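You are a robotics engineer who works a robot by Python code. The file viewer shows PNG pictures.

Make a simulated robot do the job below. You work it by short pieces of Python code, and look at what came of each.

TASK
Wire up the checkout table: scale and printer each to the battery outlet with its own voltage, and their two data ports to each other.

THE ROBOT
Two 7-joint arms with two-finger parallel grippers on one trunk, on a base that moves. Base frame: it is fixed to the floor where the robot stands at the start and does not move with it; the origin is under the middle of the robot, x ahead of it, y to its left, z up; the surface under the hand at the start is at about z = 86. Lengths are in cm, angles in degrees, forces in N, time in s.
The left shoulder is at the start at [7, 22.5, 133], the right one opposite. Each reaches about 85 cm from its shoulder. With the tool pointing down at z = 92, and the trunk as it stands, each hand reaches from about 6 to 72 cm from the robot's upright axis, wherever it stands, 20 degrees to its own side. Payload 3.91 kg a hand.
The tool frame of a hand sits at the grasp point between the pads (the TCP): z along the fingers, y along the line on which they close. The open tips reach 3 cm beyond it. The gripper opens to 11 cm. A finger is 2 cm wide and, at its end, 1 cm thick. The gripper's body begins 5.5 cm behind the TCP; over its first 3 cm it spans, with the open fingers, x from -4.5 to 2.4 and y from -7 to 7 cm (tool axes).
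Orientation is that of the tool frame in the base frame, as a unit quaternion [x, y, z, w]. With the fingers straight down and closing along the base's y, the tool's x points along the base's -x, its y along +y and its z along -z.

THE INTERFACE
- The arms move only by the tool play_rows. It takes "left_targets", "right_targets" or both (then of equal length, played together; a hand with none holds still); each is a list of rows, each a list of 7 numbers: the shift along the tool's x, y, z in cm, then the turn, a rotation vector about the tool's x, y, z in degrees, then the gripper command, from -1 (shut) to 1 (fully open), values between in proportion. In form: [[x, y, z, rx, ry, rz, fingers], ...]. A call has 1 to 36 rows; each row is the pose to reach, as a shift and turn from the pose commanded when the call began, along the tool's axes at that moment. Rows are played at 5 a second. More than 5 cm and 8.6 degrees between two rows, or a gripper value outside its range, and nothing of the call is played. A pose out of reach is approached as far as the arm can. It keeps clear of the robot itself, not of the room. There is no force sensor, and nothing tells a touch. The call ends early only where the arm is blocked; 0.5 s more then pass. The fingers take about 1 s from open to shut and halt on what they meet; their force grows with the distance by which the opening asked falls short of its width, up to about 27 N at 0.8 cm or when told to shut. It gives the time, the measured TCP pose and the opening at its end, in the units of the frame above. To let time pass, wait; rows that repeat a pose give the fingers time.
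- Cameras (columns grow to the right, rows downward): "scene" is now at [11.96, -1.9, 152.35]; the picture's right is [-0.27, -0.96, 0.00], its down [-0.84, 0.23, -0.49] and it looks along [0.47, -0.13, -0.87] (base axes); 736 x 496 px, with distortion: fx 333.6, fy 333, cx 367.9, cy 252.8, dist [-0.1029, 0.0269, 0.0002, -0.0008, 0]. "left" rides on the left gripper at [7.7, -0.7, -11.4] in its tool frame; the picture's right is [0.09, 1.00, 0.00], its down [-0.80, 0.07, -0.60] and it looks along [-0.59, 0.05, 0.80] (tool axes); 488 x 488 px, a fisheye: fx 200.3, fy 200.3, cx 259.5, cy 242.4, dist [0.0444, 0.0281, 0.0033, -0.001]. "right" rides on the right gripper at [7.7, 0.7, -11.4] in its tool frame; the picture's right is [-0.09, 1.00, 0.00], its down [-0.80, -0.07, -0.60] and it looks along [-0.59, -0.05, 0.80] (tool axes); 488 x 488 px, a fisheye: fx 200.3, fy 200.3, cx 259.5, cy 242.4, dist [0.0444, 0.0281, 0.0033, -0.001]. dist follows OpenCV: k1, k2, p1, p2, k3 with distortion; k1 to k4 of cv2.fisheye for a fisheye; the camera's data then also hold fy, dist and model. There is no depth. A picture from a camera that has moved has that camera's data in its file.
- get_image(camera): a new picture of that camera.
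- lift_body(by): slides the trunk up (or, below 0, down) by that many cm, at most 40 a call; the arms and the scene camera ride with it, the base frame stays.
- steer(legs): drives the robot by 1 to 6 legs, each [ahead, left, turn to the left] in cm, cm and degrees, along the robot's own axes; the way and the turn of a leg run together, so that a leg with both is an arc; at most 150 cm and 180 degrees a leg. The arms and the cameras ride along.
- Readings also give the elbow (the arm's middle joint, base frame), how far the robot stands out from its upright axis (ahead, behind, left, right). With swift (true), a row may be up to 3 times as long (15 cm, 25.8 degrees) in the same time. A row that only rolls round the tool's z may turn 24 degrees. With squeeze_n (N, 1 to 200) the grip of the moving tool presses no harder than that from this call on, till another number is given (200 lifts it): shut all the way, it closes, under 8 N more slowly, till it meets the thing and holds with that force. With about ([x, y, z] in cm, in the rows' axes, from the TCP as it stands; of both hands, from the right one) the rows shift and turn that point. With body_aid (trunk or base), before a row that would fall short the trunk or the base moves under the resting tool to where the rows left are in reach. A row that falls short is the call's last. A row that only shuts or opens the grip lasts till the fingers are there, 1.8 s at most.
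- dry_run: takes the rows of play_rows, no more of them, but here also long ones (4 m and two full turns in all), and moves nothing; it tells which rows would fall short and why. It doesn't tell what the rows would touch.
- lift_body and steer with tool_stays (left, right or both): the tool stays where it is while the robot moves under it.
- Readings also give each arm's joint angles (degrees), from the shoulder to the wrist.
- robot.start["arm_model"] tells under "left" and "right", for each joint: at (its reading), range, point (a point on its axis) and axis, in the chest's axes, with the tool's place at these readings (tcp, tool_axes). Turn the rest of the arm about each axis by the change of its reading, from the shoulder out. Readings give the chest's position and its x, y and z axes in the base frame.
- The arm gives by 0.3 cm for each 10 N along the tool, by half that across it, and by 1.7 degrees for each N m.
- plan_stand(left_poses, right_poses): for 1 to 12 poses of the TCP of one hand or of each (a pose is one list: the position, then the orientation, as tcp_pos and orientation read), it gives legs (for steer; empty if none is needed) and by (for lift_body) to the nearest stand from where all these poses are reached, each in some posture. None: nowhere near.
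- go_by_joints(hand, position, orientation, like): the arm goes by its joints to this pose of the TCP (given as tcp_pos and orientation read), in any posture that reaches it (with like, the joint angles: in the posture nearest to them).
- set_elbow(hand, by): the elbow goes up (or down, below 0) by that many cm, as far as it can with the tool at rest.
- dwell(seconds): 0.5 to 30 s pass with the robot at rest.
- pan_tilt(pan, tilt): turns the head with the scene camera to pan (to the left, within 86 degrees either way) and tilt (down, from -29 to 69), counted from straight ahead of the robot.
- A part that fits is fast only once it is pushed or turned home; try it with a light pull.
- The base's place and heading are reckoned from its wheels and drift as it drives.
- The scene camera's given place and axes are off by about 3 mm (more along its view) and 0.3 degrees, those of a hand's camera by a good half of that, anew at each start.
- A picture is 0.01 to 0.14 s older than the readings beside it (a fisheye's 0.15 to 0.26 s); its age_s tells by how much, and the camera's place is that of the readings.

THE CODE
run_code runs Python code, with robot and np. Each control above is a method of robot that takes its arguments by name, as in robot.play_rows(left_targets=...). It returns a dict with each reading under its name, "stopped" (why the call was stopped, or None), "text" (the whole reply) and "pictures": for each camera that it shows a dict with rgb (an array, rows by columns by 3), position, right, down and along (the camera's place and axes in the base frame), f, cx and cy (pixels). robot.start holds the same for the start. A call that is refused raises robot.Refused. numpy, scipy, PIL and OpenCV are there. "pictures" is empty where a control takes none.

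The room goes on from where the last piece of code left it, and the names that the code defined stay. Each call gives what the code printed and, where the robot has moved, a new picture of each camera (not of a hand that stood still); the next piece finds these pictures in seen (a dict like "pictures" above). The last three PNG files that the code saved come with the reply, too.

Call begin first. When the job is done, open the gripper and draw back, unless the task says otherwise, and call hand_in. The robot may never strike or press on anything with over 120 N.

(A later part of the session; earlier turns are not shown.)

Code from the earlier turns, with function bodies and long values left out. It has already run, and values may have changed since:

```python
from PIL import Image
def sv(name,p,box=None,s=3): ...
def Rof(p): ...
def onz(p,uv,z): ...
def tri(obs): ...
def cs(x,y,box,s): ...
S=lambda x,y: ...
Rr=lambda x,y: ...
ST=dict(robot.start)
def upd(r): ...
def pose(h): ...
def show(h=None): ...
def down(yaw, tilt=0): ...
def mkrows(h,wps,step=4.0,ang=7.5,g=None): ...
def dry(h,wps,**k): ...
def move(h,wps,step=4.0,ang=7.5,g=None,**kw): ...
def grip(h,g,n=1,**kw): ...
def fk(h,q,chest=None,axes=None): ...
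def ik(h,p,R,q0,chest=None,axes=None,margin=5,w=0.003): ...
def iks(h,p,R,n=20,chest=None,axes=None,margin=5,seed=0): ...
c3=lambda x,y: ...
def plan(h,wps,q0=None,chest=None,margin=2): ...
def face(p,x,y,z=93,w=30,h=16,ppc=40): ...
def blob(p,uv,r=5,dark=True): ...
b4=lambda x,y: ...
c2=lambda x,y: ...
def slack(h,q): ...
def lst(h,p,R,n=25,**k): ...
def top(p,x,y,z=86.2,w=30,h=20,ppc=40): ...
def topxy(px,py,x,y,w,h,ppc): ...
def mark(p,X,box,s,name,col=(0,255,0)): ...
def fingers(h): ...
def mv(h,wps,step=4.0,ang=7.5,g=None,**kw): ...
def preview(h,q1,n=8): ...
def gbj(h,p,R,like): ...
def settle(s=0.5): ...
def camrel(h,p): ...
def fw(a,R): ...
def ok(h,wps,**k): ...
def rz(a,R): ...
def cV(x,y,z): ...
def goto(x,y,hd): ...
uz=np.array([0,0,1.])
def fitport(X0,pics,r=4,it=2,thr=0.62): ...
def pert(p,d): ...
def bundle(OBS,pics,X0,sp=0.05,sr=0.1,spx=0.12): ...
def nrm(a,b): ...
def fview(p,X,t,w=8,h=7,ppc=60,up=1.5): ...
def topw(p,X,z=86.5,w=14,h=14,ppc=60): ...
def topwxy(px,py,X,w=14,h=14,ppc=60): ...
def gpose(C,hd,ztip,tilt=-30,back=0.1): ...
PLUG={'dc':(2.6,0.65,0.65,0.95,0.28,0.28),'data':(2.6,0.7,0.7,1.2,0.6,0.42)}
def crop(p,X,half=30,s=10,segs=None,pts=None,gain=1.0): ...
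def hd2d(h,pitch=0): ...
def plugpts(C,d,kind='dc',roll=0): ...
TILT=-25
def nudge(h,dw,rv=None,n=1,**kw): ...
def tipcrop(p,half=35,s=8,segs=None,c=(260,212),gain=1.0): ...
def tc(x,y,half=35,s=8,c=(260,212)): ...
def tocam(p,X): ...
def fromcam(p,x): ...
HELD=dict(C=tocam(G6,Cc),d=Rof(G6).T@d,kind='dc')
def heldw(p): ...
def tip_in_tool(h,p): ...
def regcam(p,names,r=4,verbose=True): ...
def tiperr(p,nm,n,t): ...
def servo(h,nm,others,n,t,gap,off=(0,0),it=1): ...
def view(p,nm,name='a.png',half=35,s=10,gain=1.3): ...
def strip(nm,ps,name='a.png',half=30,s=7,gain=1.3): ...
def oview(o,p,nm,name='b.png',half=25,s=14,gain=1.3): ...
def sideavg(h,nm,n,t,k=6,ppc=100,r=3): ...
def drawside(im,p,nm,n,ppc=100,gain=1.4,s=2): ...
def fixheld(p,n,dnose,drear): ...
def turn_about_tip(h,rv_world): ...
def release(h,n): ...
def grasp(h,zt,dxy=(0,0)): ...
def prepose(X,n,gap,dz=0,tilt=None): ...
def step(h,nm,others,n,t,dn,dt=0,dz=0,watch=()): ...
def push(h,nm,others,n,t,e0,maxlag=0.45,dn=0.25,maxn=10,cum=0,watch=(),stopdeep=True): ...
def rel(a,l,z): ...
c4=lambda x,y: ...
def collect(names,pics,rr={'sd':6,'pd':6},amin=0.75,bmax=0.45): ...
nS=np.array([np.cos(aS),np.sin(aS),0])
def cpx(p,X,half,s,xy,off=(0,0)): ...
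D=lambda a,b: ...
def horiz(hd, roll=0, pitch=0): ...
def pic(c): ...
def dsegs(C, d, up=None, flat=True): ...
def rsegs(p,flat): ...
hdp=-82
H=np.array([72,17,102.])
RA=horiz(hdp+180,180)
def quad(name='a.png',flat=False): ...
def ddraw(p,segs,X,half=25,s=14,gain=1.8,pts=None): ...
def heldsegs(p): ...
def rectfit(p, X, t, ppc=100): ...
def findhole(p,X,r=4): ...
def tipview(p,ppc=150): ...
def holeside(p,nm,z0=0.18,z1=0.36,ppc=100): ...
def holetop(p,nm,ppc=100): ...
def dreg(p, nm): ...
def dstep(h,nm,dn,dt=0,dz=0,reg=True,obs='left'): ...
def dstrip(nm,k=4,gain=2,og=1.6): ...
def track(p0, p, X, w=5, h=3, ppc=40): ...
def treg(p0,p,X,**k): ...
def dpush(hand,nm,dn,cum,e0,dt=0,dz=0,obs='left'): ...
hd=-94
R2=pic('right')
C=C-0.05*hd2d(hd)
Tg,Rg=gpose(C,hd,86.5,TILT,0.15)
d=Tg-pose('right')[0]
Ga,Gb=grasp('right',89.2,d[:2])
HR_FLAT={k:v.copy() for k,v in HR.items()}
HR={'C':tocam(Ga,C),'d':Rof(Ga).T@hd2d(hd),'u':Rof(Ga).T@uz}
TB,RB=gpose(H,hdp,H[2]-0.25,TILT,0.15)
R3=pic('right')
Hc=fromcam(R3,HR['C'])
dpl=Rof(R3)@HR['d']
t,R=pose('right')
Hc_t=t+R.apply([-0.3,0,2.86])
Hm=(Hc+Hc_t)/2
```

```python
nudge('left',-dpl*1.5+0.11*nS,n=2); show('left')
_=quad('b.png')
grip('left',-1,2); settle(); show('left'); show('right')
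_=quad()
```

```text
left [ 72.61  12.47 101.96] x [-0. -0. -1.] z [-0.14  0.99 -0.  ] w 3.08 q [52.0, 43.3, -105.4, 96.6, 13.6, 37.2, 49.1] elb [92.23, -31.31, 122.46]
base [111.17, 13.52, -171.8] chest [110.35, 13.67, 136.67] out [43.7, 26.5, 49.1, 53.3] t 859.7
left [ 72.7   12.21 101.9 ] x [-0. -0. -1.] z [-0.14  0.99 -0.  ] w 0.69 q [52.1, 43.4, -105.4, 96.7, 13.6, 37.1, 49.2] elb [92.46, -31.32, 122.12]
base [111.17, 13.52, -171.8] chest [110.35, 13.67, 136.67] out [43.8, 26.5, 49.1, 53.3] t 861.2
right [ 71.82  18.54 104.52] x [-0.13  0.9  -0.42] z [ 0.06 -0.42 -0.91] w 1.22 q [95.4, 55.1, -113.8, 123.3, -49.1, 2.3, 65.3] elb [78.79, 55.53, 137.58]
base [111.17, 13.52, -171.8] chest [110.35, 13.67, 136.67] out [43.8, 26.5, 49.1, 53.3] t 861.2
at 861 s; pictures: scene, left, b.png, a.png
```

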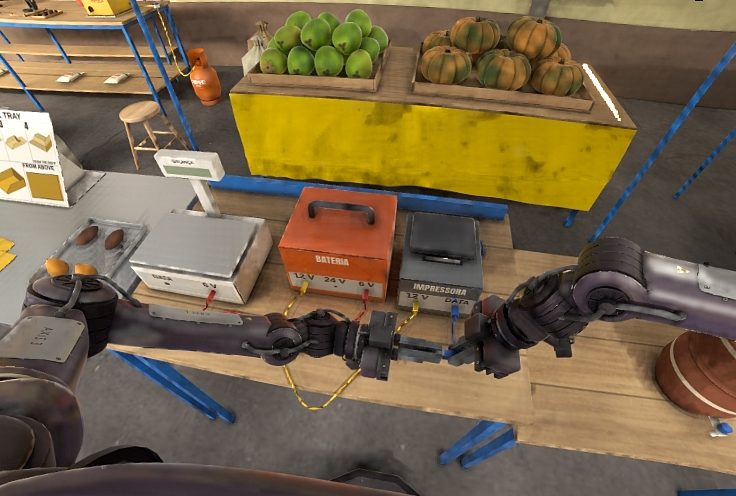

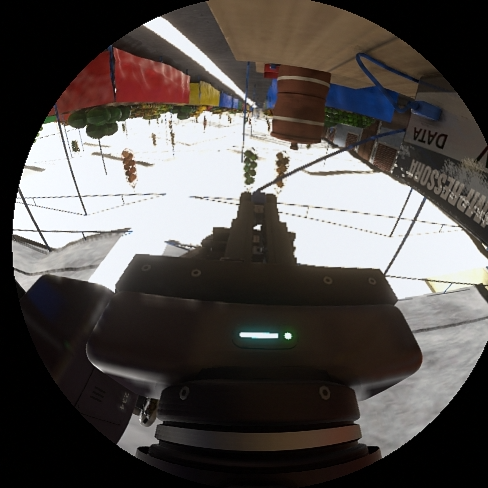

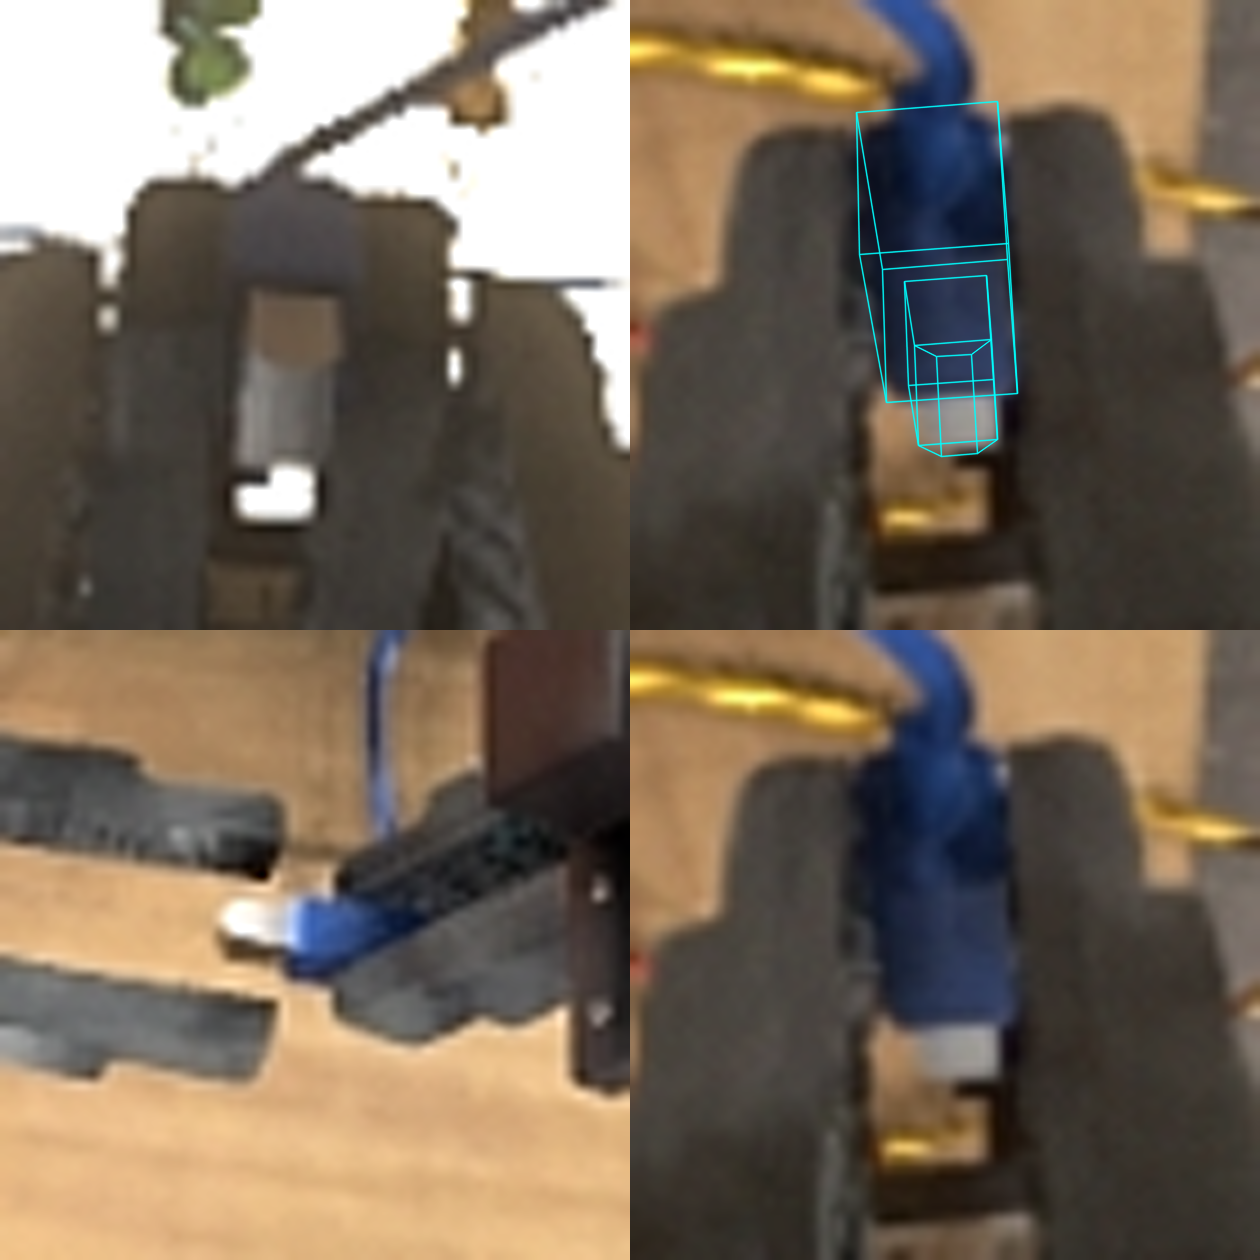

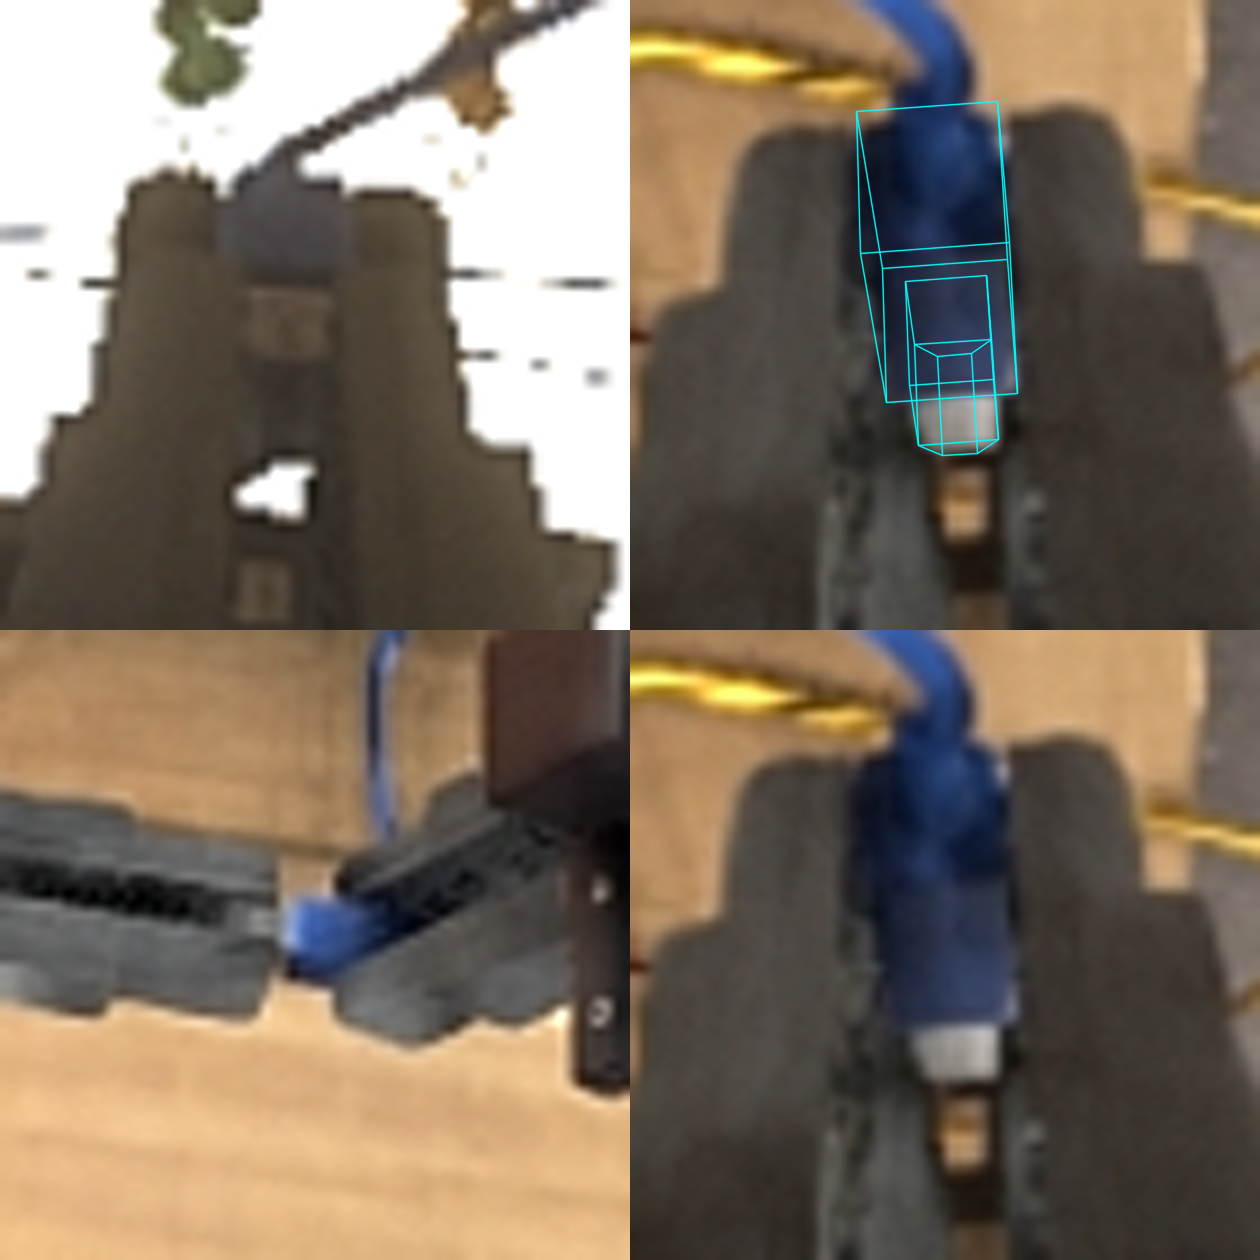

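```python
grip('right',-0.35,3); settle()
rows=[[0,0,0,0,0,90*(i+1)/9,-1.] for i in range(9)]
t_=robot.dry_run(left_targets=rows)['text']; print(t_)
assert 'every row' in t_
upd(robot.play_rows(left_targets=rows)); settle(); show('left'); show('right')
HR={k:v.copy() for k,v in HR_FLAT.items()}
L2,R5,p=quad(flat=True)
```

```text
every row is in reach
left [ 72.66  12.44 101.94] x [-0.99 -0.14 -0.  ] z [-0.14  0.99 -0.01] w 0.69 q [63.9, 38.7, -123.9, 95.7, 31.1, 34.1, -30.3] elb [88.56, -30.12, 124.69]
base [111.17, 13.52, -171.8] chest [110.3, 13.41, 136.66] out [48.5, 26.5, 48.0, 53.3] t 865.8
right [ 71.71  18.57 104.31] x [-0.13  0.9  -0.42] z [ 0.06 -0.42 -0.91] w 3.59 q [95.5, 55.1, -113.8, 123.2, -49.2, 2.5, 65.4] elb [78.68, 55.37, 137.4]
base [111.17, 13.52, -171.8] chest [110.3, 13.41, 136.66] out [48.5, 26.5, 48.0, 53.3] t 865.8
at 866 s; pictures: scene, right, left, a.png
```

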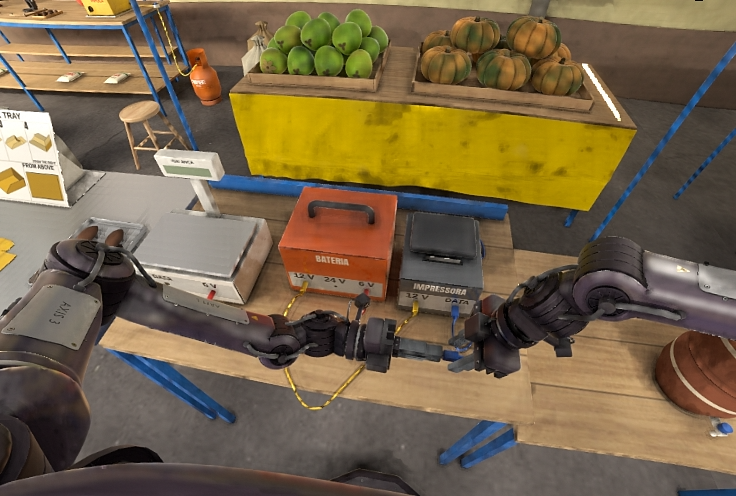

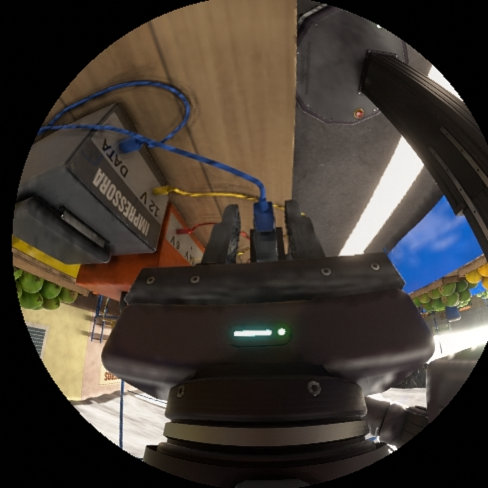

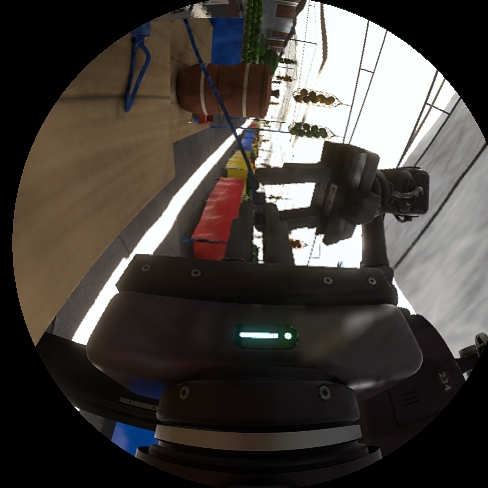

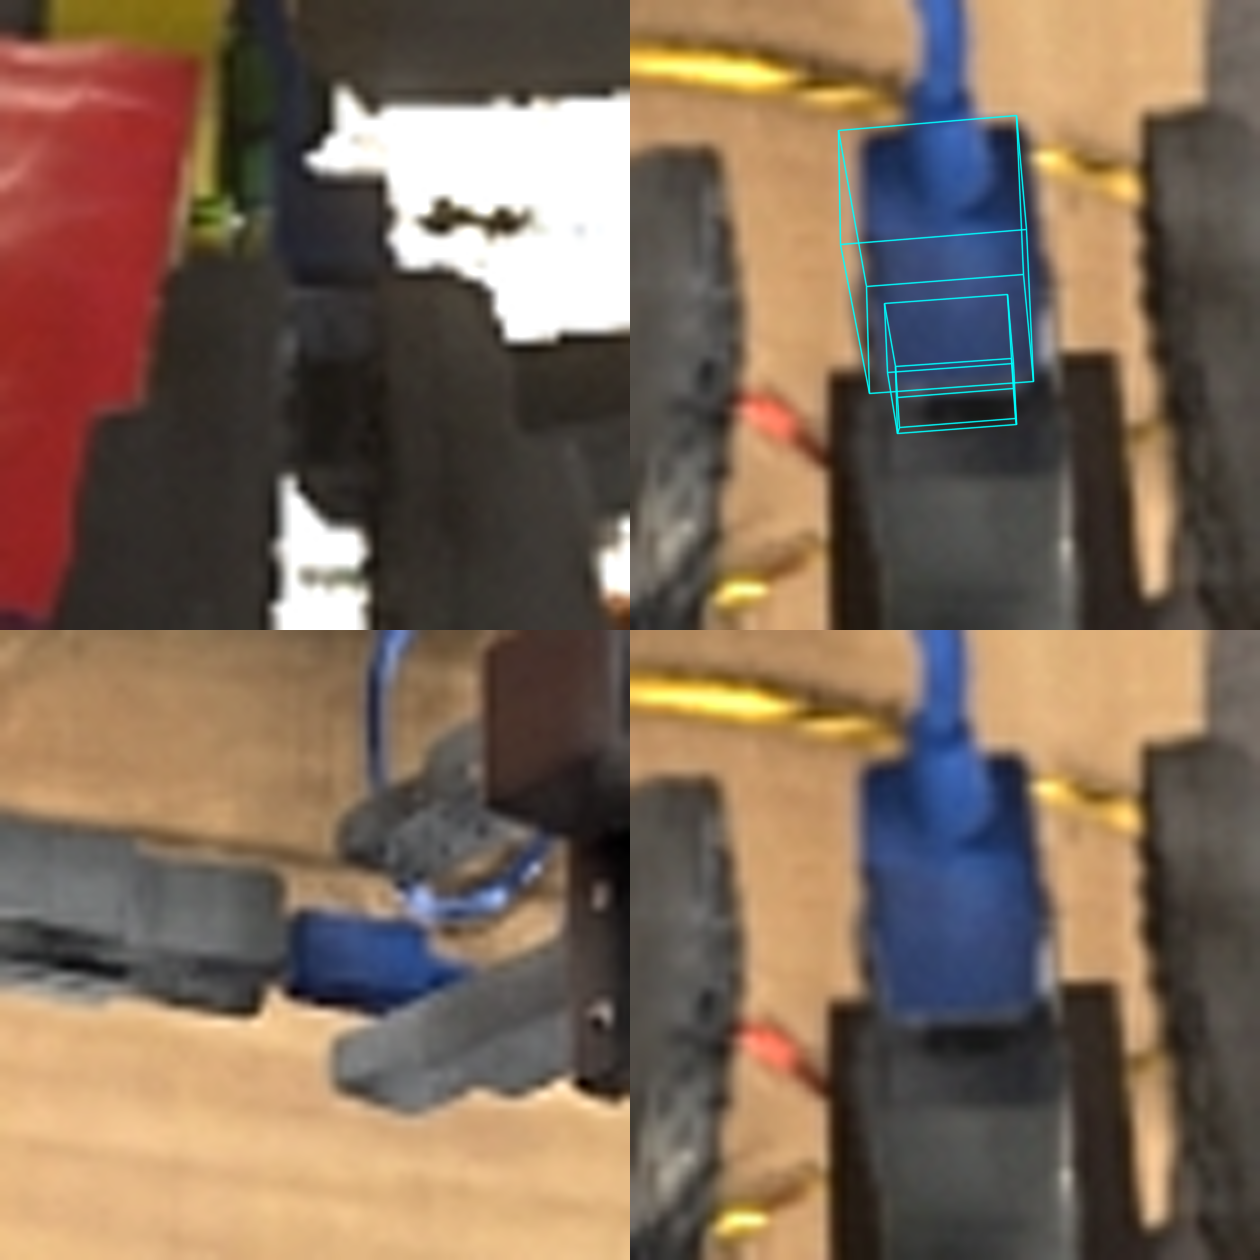

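```python
yR=pose('right')[1].apply([0,1,0])
nudge('right',0.14*yR+0.15*dpl-0.08*uz)
grip('right',-1,2); settle(); show('right')
assert 1.35<ST['right_grip_width']<1.6
grip('left',-0.45,3); settle()
nudge('left',dpl*3,n=3); Lb=pic('left'); Rb=pic('right')
nudge('left',dpl*6,n=3); show('right'); Rb=pic('right')
Hc=fromcam(Rb,HR['C'])
Image.fromarray(ddraw(Rb,rsegs(Rb,True),Hc)).save('a.png')
```

```text
right [ 71.95  18.39 104.36] x [-0.12  0.9  -0.42] z [ 0.06 -0.42 -0.91] w 1.49 q [95.4, 55.0, -113.7, 123.3, -49.2, 2.4, 65.5] elb [78.8, 55.37, 137.52]
base [111.17, 13.52, -171.8] chest [110.3, 13.4, 136.66] out [48.4, 26.5, 48.0, 53.3] t 870.6
right [ 71.98  18.32 104.37] x [-0.12  0.9  -0.42] z [ 0.06 -0.42 -0.91] w 1.49 q [95.5, 55.0, -113.6, 123.4, -49.3, 2.4, 65.7] elb [79.17, 55.43, 137.23]
base [111.17, 13.52, -171.8] chest [110.46, 13.58, 136.5] out [48.6, 26.5, 52.8, 53.2] t 875.5
at 876 s; pictures: scene, right, left, a.png
```

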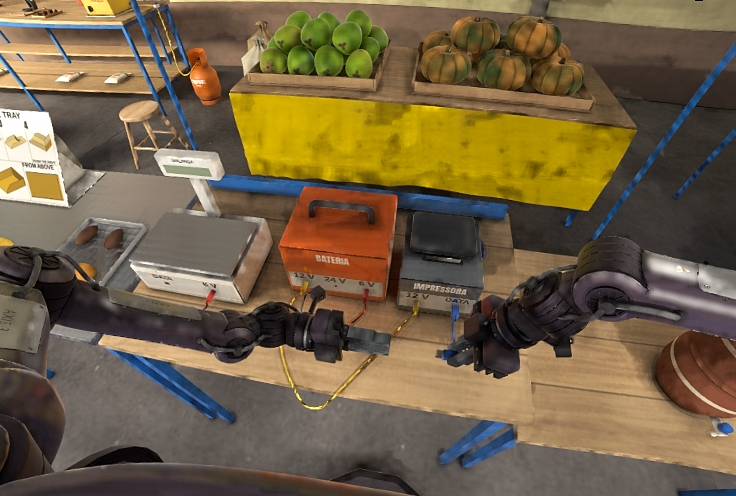

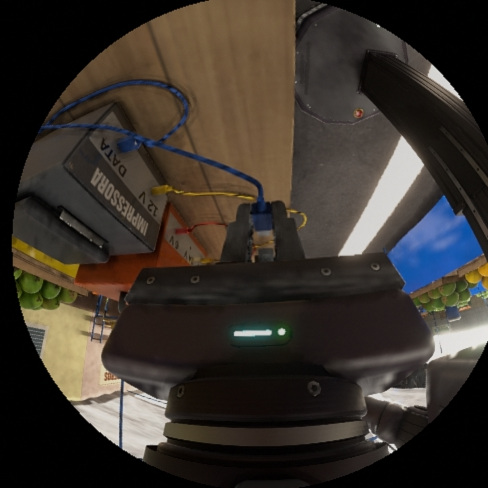

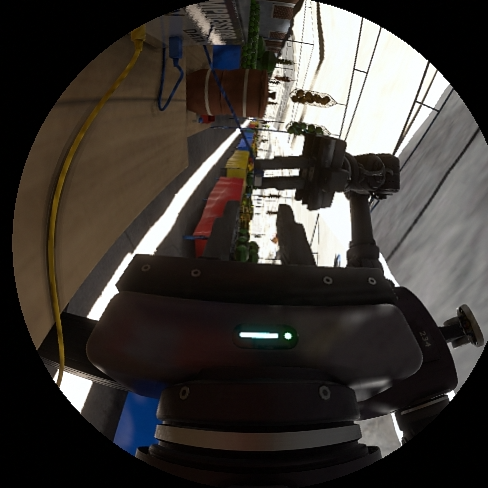

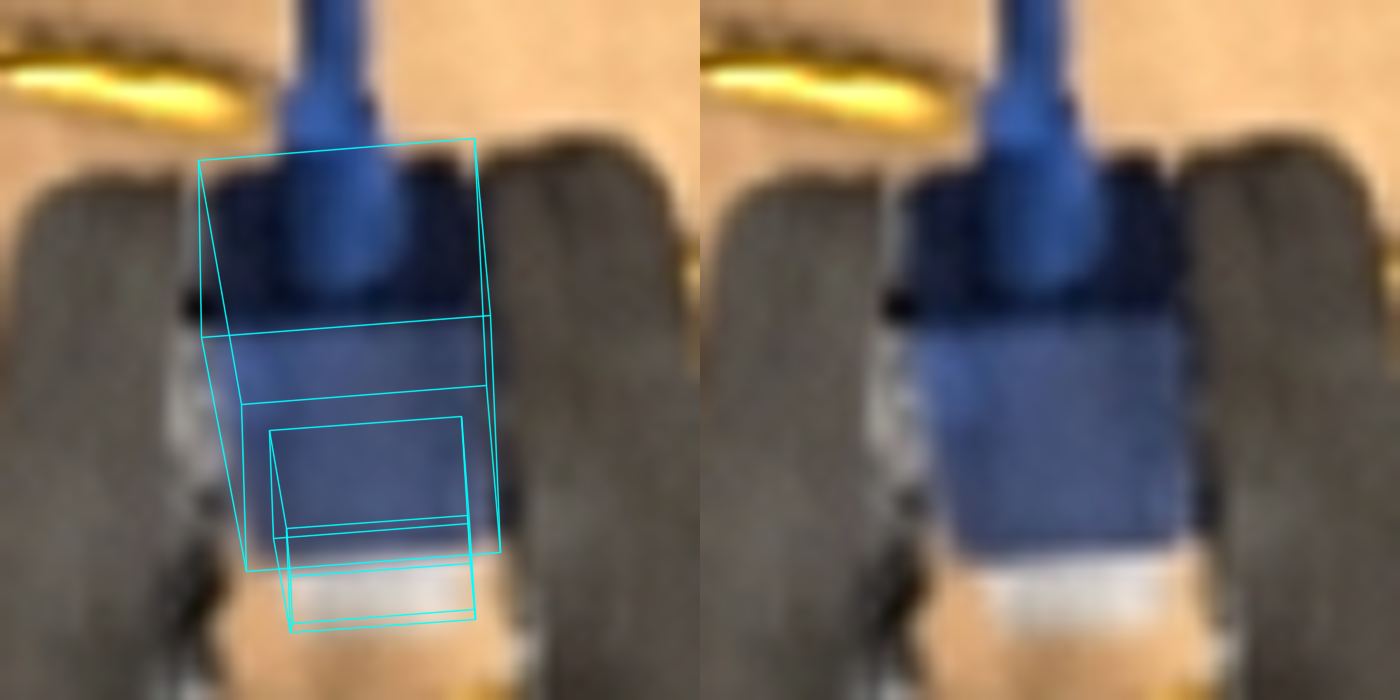

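```python
HELD.update({'C':HR['C'].copy(),'d':HR['d'].copy(),'kind':'data'})
mv('left',[((76,-4,108),horiz(98,215)),((79,-10,114),down(-82,-55))],step=3); show('left')
r=upd(robot.pan_tilt(pan=65,tilt=48)); p1=pic('scene'); sv('a.png',p1,s=2)
r=upd(robot.pan_tilt(pan=0,tilt=52)); p2=pic('scene'); sv('b.png',p2,s=2)
```

```text
left [ 79.02  -9.99 114.11] x [ 0.08 -0.57 -0.82] z [-0.12  0.81 -0.57] w 2.99 q [92.0, 91.9, -104.7, 127.9, -44.5, 35.8, 44.2] elb [110.7, -39.48, 136.13]
base [111.17, 13.52, -171.8] chest [110.45, 13.39, 136.74] out [43.6, 26.5, 59.4, 53.1] t 879.0
at 882 s; pictures: scene, left, a.png, b.png
```

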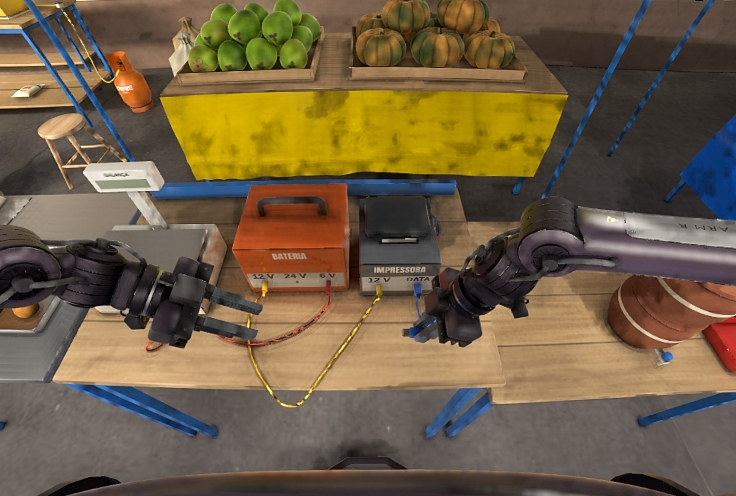

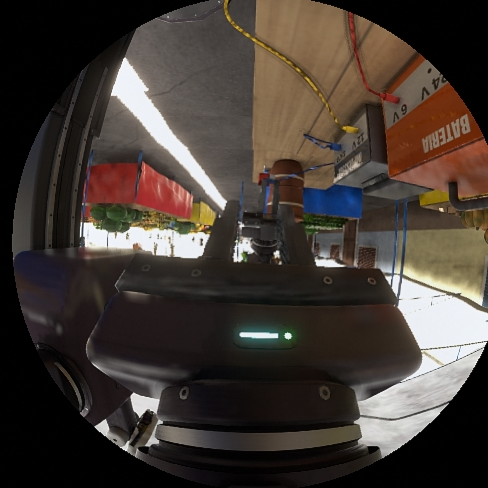

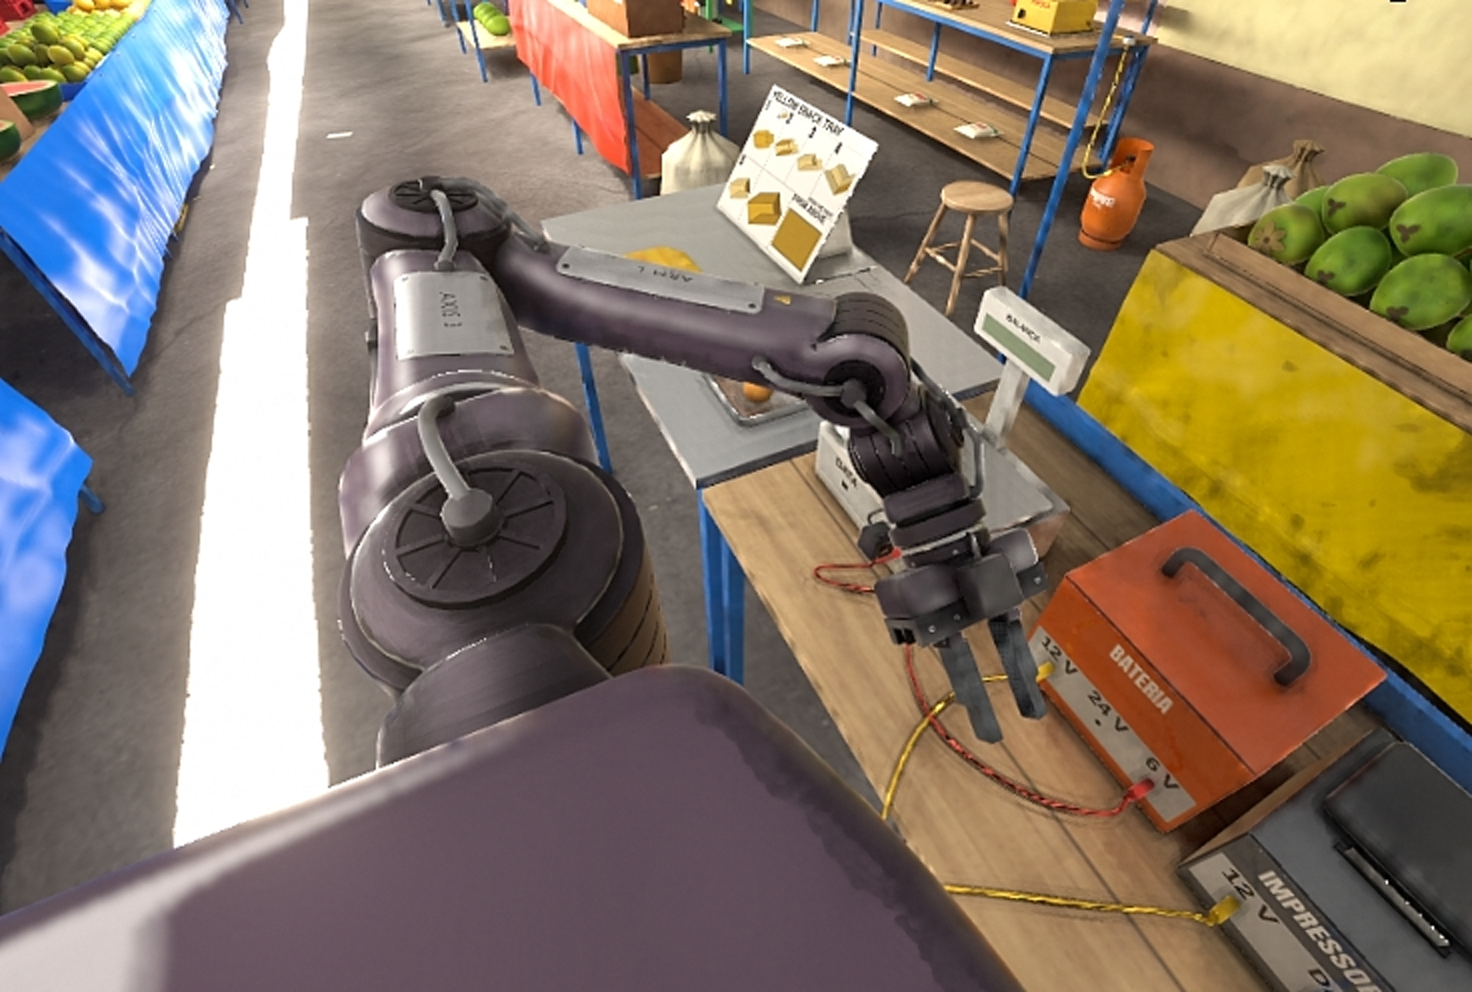

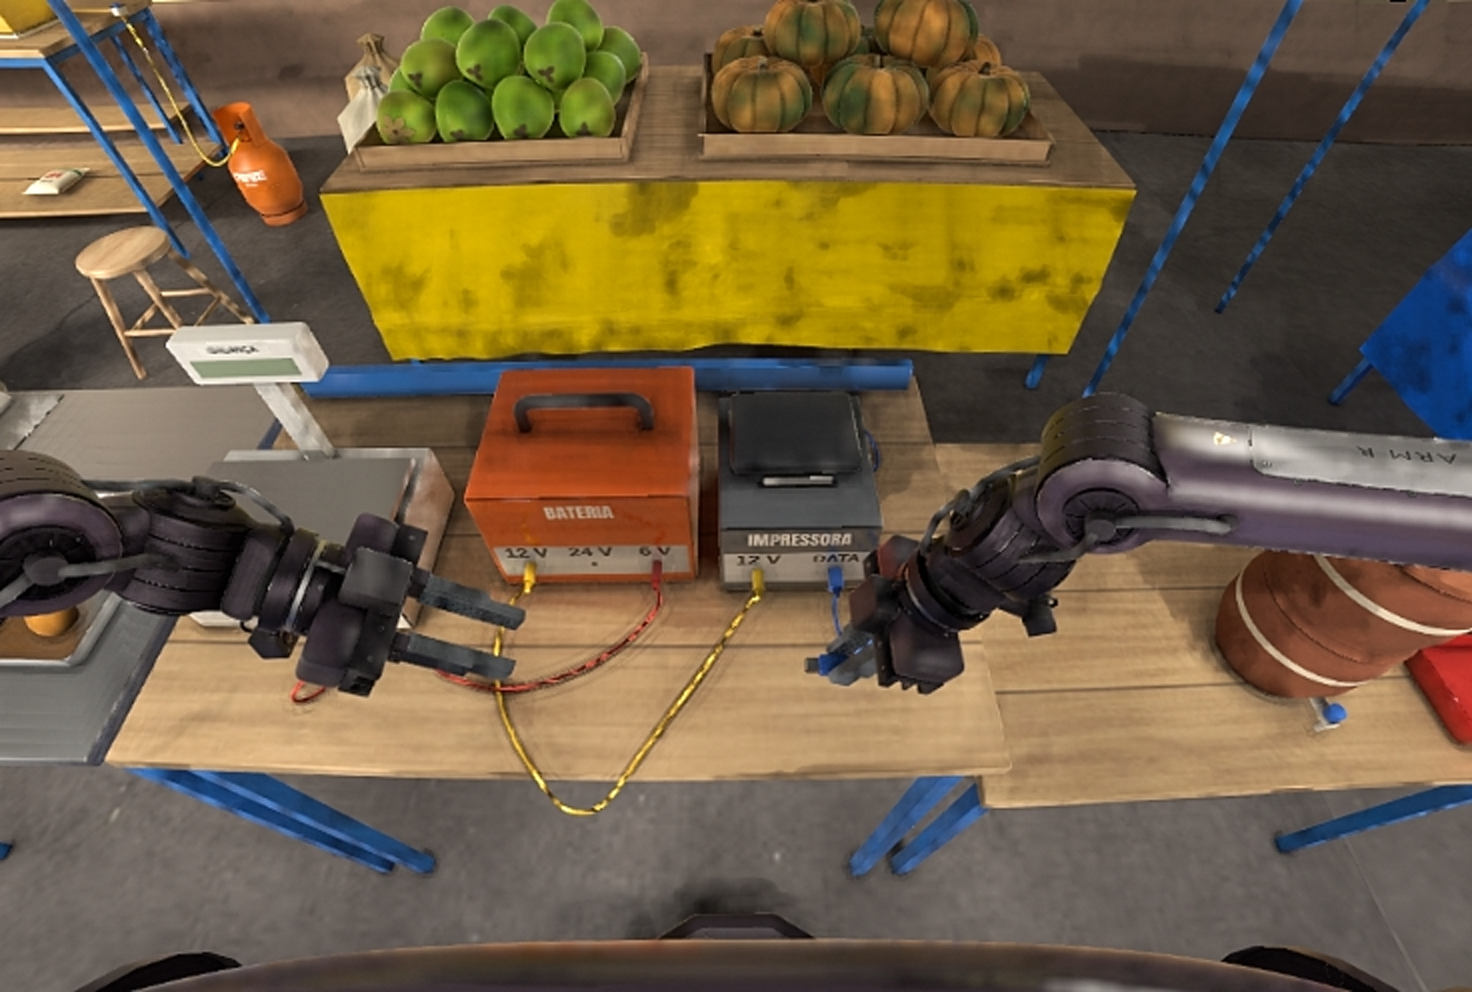

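```python
print([onz(p1,(u/2,v/2),0) for u,v in[(130,390),(100,510),(0,770),(610,470),(725,680)]])
upd(robot.steer(legs=[[-16,0,0]])); settle(); show('right')
p=pic('scene'); sv('s.png',p,(250,150,620,420),3); q=pic('right')
```

```text
[array([ 284.49, -263.97,    0.  ]), array([ 272.39, -191.1 ,    0.  ]), array([266.57, -97.78,   0.  ]), array([  98.98, -157.64,    0.  ]), array([ 83.27, -72.92,   0.  ])]
right [ 87.76  20.53 104.48] x [-0.13  0.9  -0.42] z [ 0.06 -0.42 -0.91] w 1.49 q [95.2, 54.9, -113.8, 123.2, -49.0, 2.3, 65.4] elb [94.89, 57.6, 137.62]
base [126.6, 15.9, -171.9] chest [126.35, 15.69, 136.82] out [43.5, 26.5, 59.4, 53.1] t 884.9
at 885 s; pictures: scene, right, left, s.png
```

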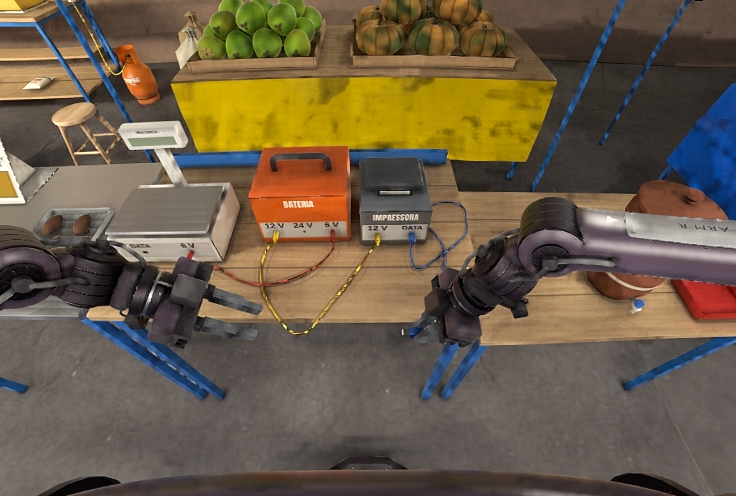

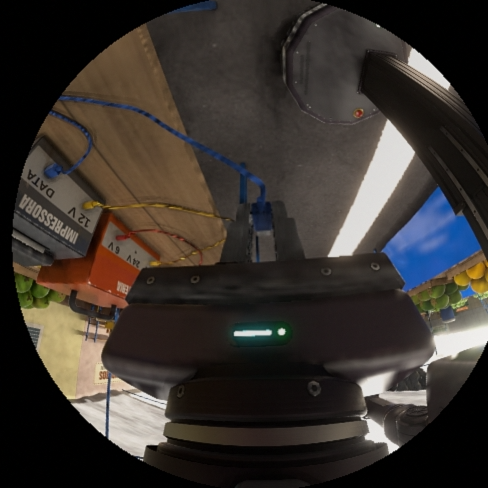

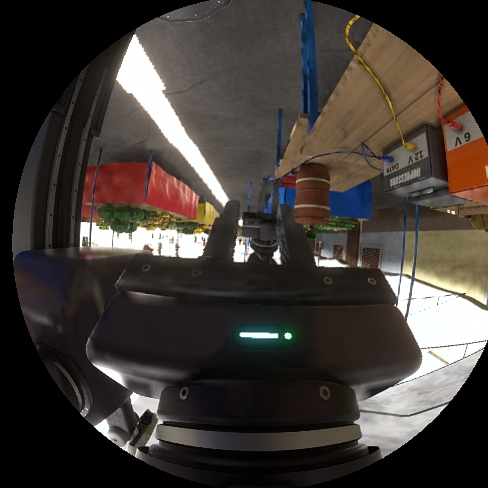

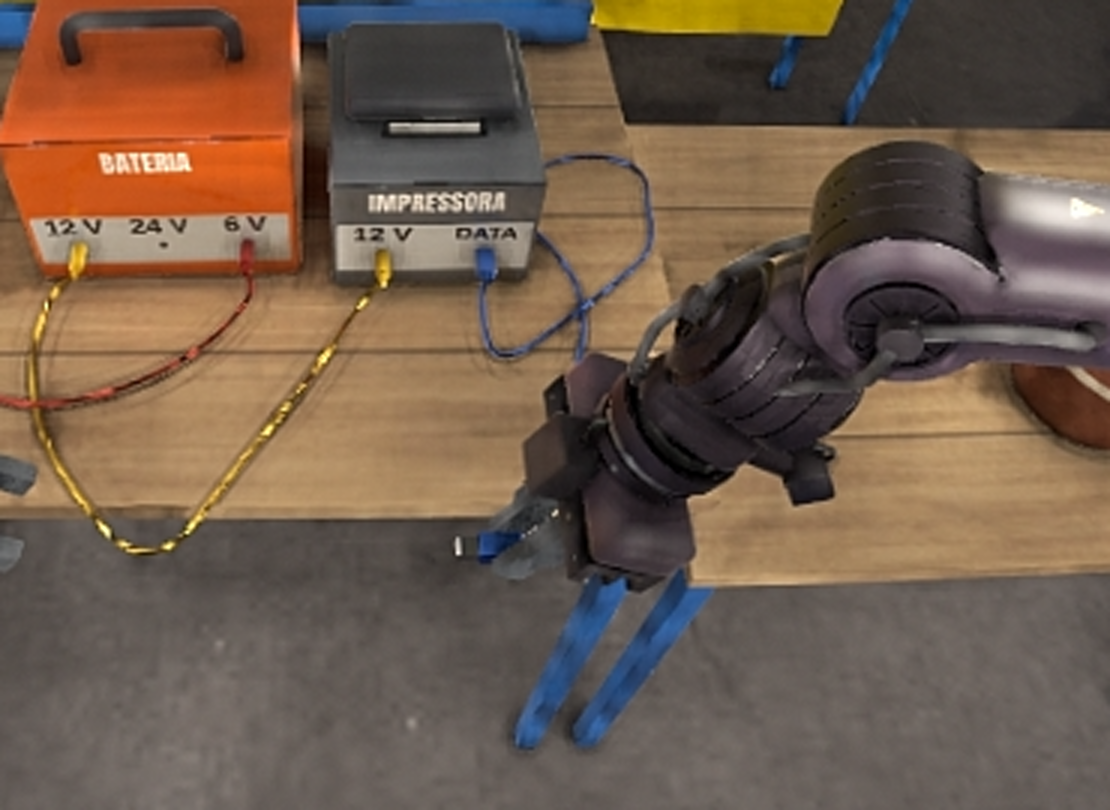

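```python
upd(robot.steer(legs=[[0,28,0]])); settle(); show('right')
upd(robot.pan_tilt(pan=-10,tilt=52))
p=pic('scene'); sv('s.png',p,(250,150,640,420),3); q=pic('right')
```

```text
right [ 91.66  -7.28 104.53] x [-0.13  0.9  -0.42] z [ 0.06 -0.42 -0.91] w 1.49 q [95.2, 54.9, -113.8, 123.2, -49.0, 2.3, 65.4] elb [98.53, 29.71, 137.68]
base [130.75, -12.09, -171.3] chest [130.24, -12.18, 136.74] out [43.5, 26.5, 59.3, 53.2] t 887.8
at 889 s; pictures: scene, right, left, s.png
```

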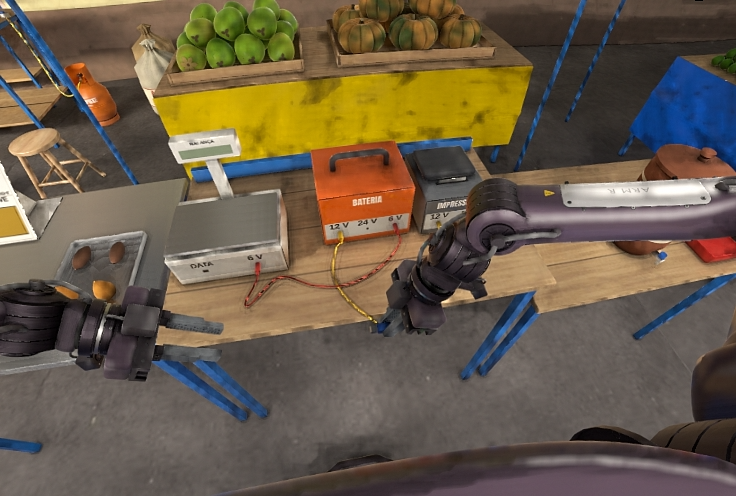

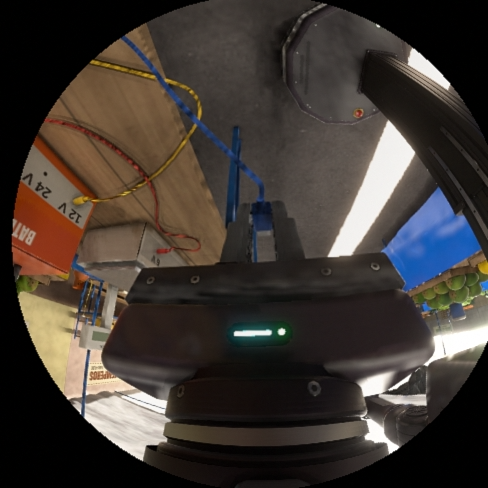

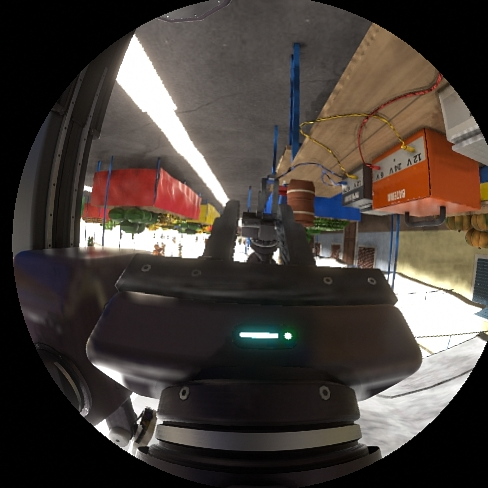

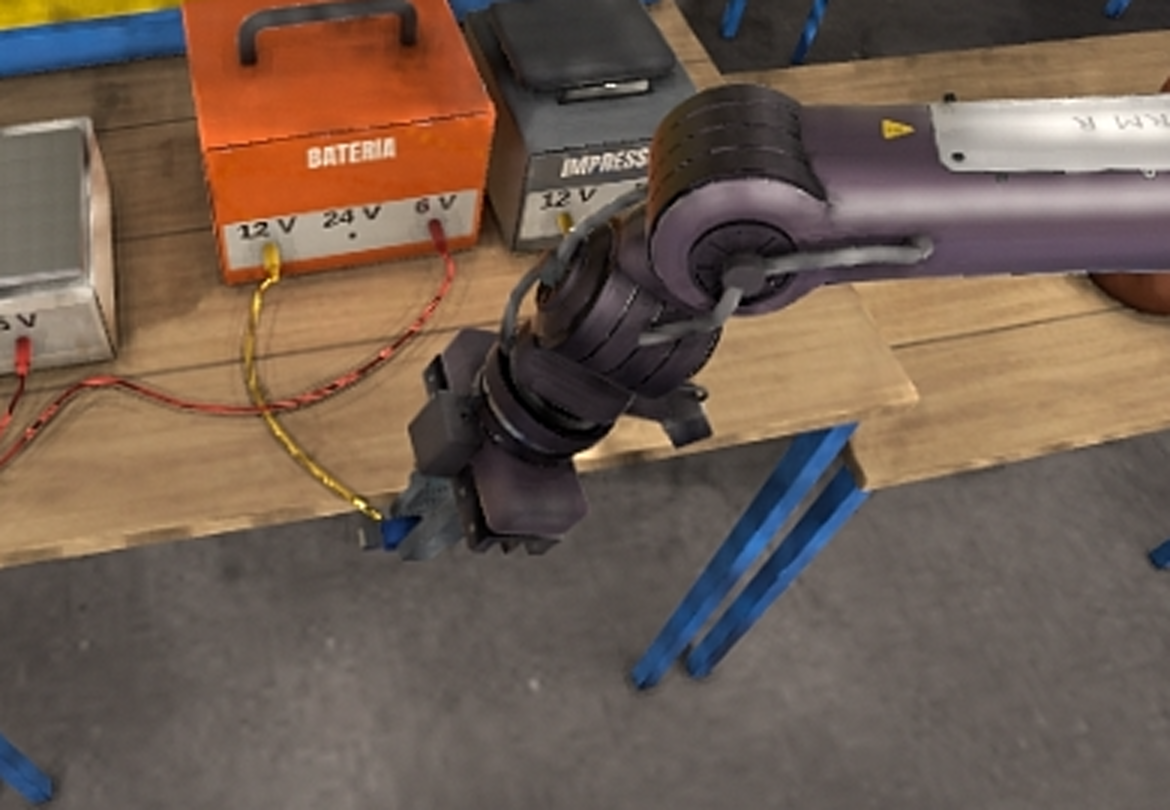

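```python
o1=pic('left')
upd(robot.steer(legs=[[5,20,0]])); settle(); show('right')
o2=pic('left')
Image.fromarray(np.hstack([crop(o,[66,15,90],50,7,gain=1.3)[::-1,::-1] for o in (o1,o2)])).save('a.png')
```

```text
right [ 89.56 -27.85 104.41] x [-0.13  0.9  -0.42] z [ 0.06 -0.42 -0.91] w 1.49 q [95.2, 54.9, -113.8, 123.2, -49.0, 2.3, 65.4] elb [96.4, 9.33, 137.52]
base [128.71, -32.65, -171.6] chest [128.17, -32.7, 136.8] out [43.6, 26.5, 59.4, 53.1] t 891.9
at 892 s; pictures: scene, right, left, a.png
```

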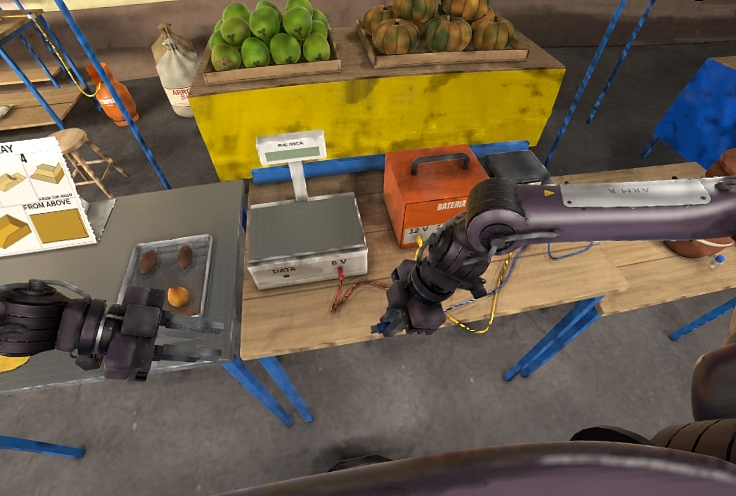

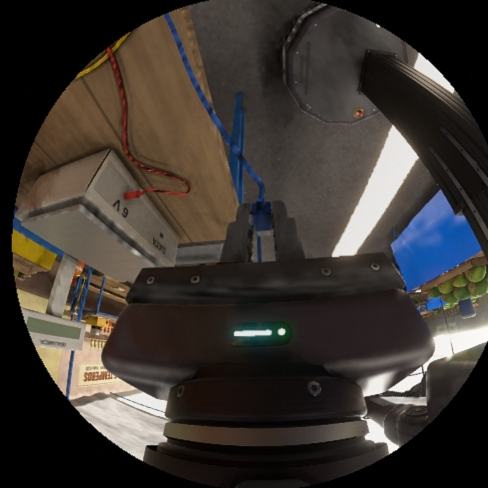

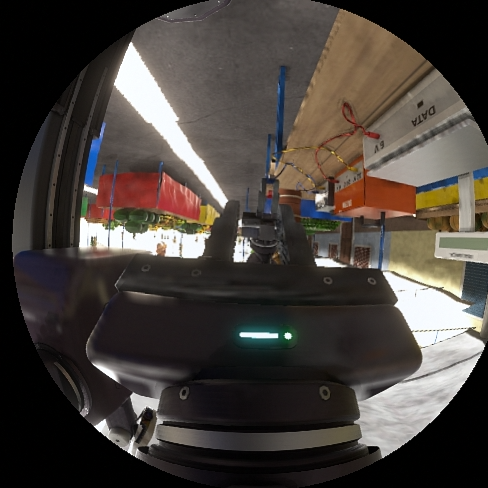

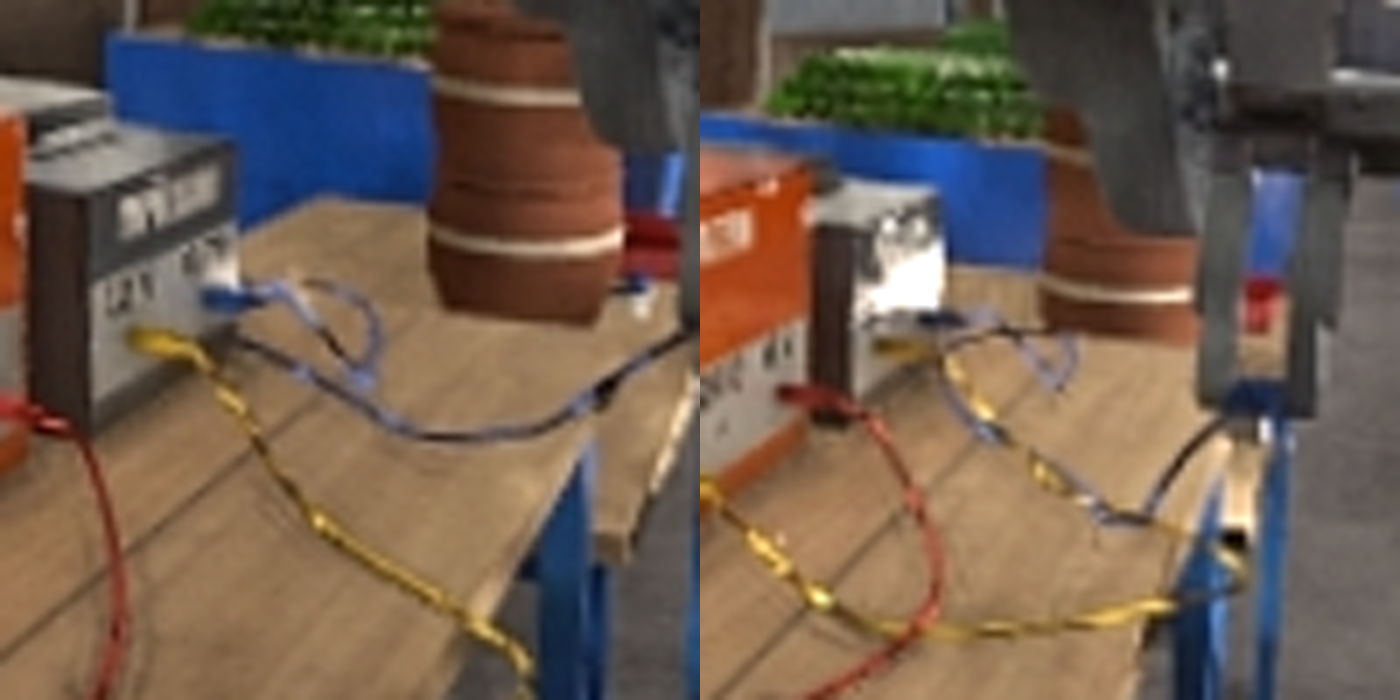

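```python
mv('right',[((83,-27,102),down(60,-25))],step=2.5); settle()
upd(robot.pan_tilt(pan=-25,tilt=48))
p=pic('scene'); sv('a.png',p,(250,130,640,380),3)
goto(127.5,-45,-171.6); settle(); show('right')
p=pic('scene'); sv('s.png',p,(200,130,640,400),3)
```

```text
right [ 81.88 -39.4  101.97] x [ 0.45  0.79 -0.43] z [-0.21 -0.37 -0.91] w 1.49 q [89.8, 54.0, -112.1, 118.6, -44.7, -14.2, 95.3] elb [95.05, -3.68, 135.75]
base [127.48, -44.93, -171.6] chest [126.95, -45.13, 136.76] out [48.6, 26.5, 59.4, 52.9] t 897.7
at 898 s; pictures: scene, right, left, a.png, s.png
```

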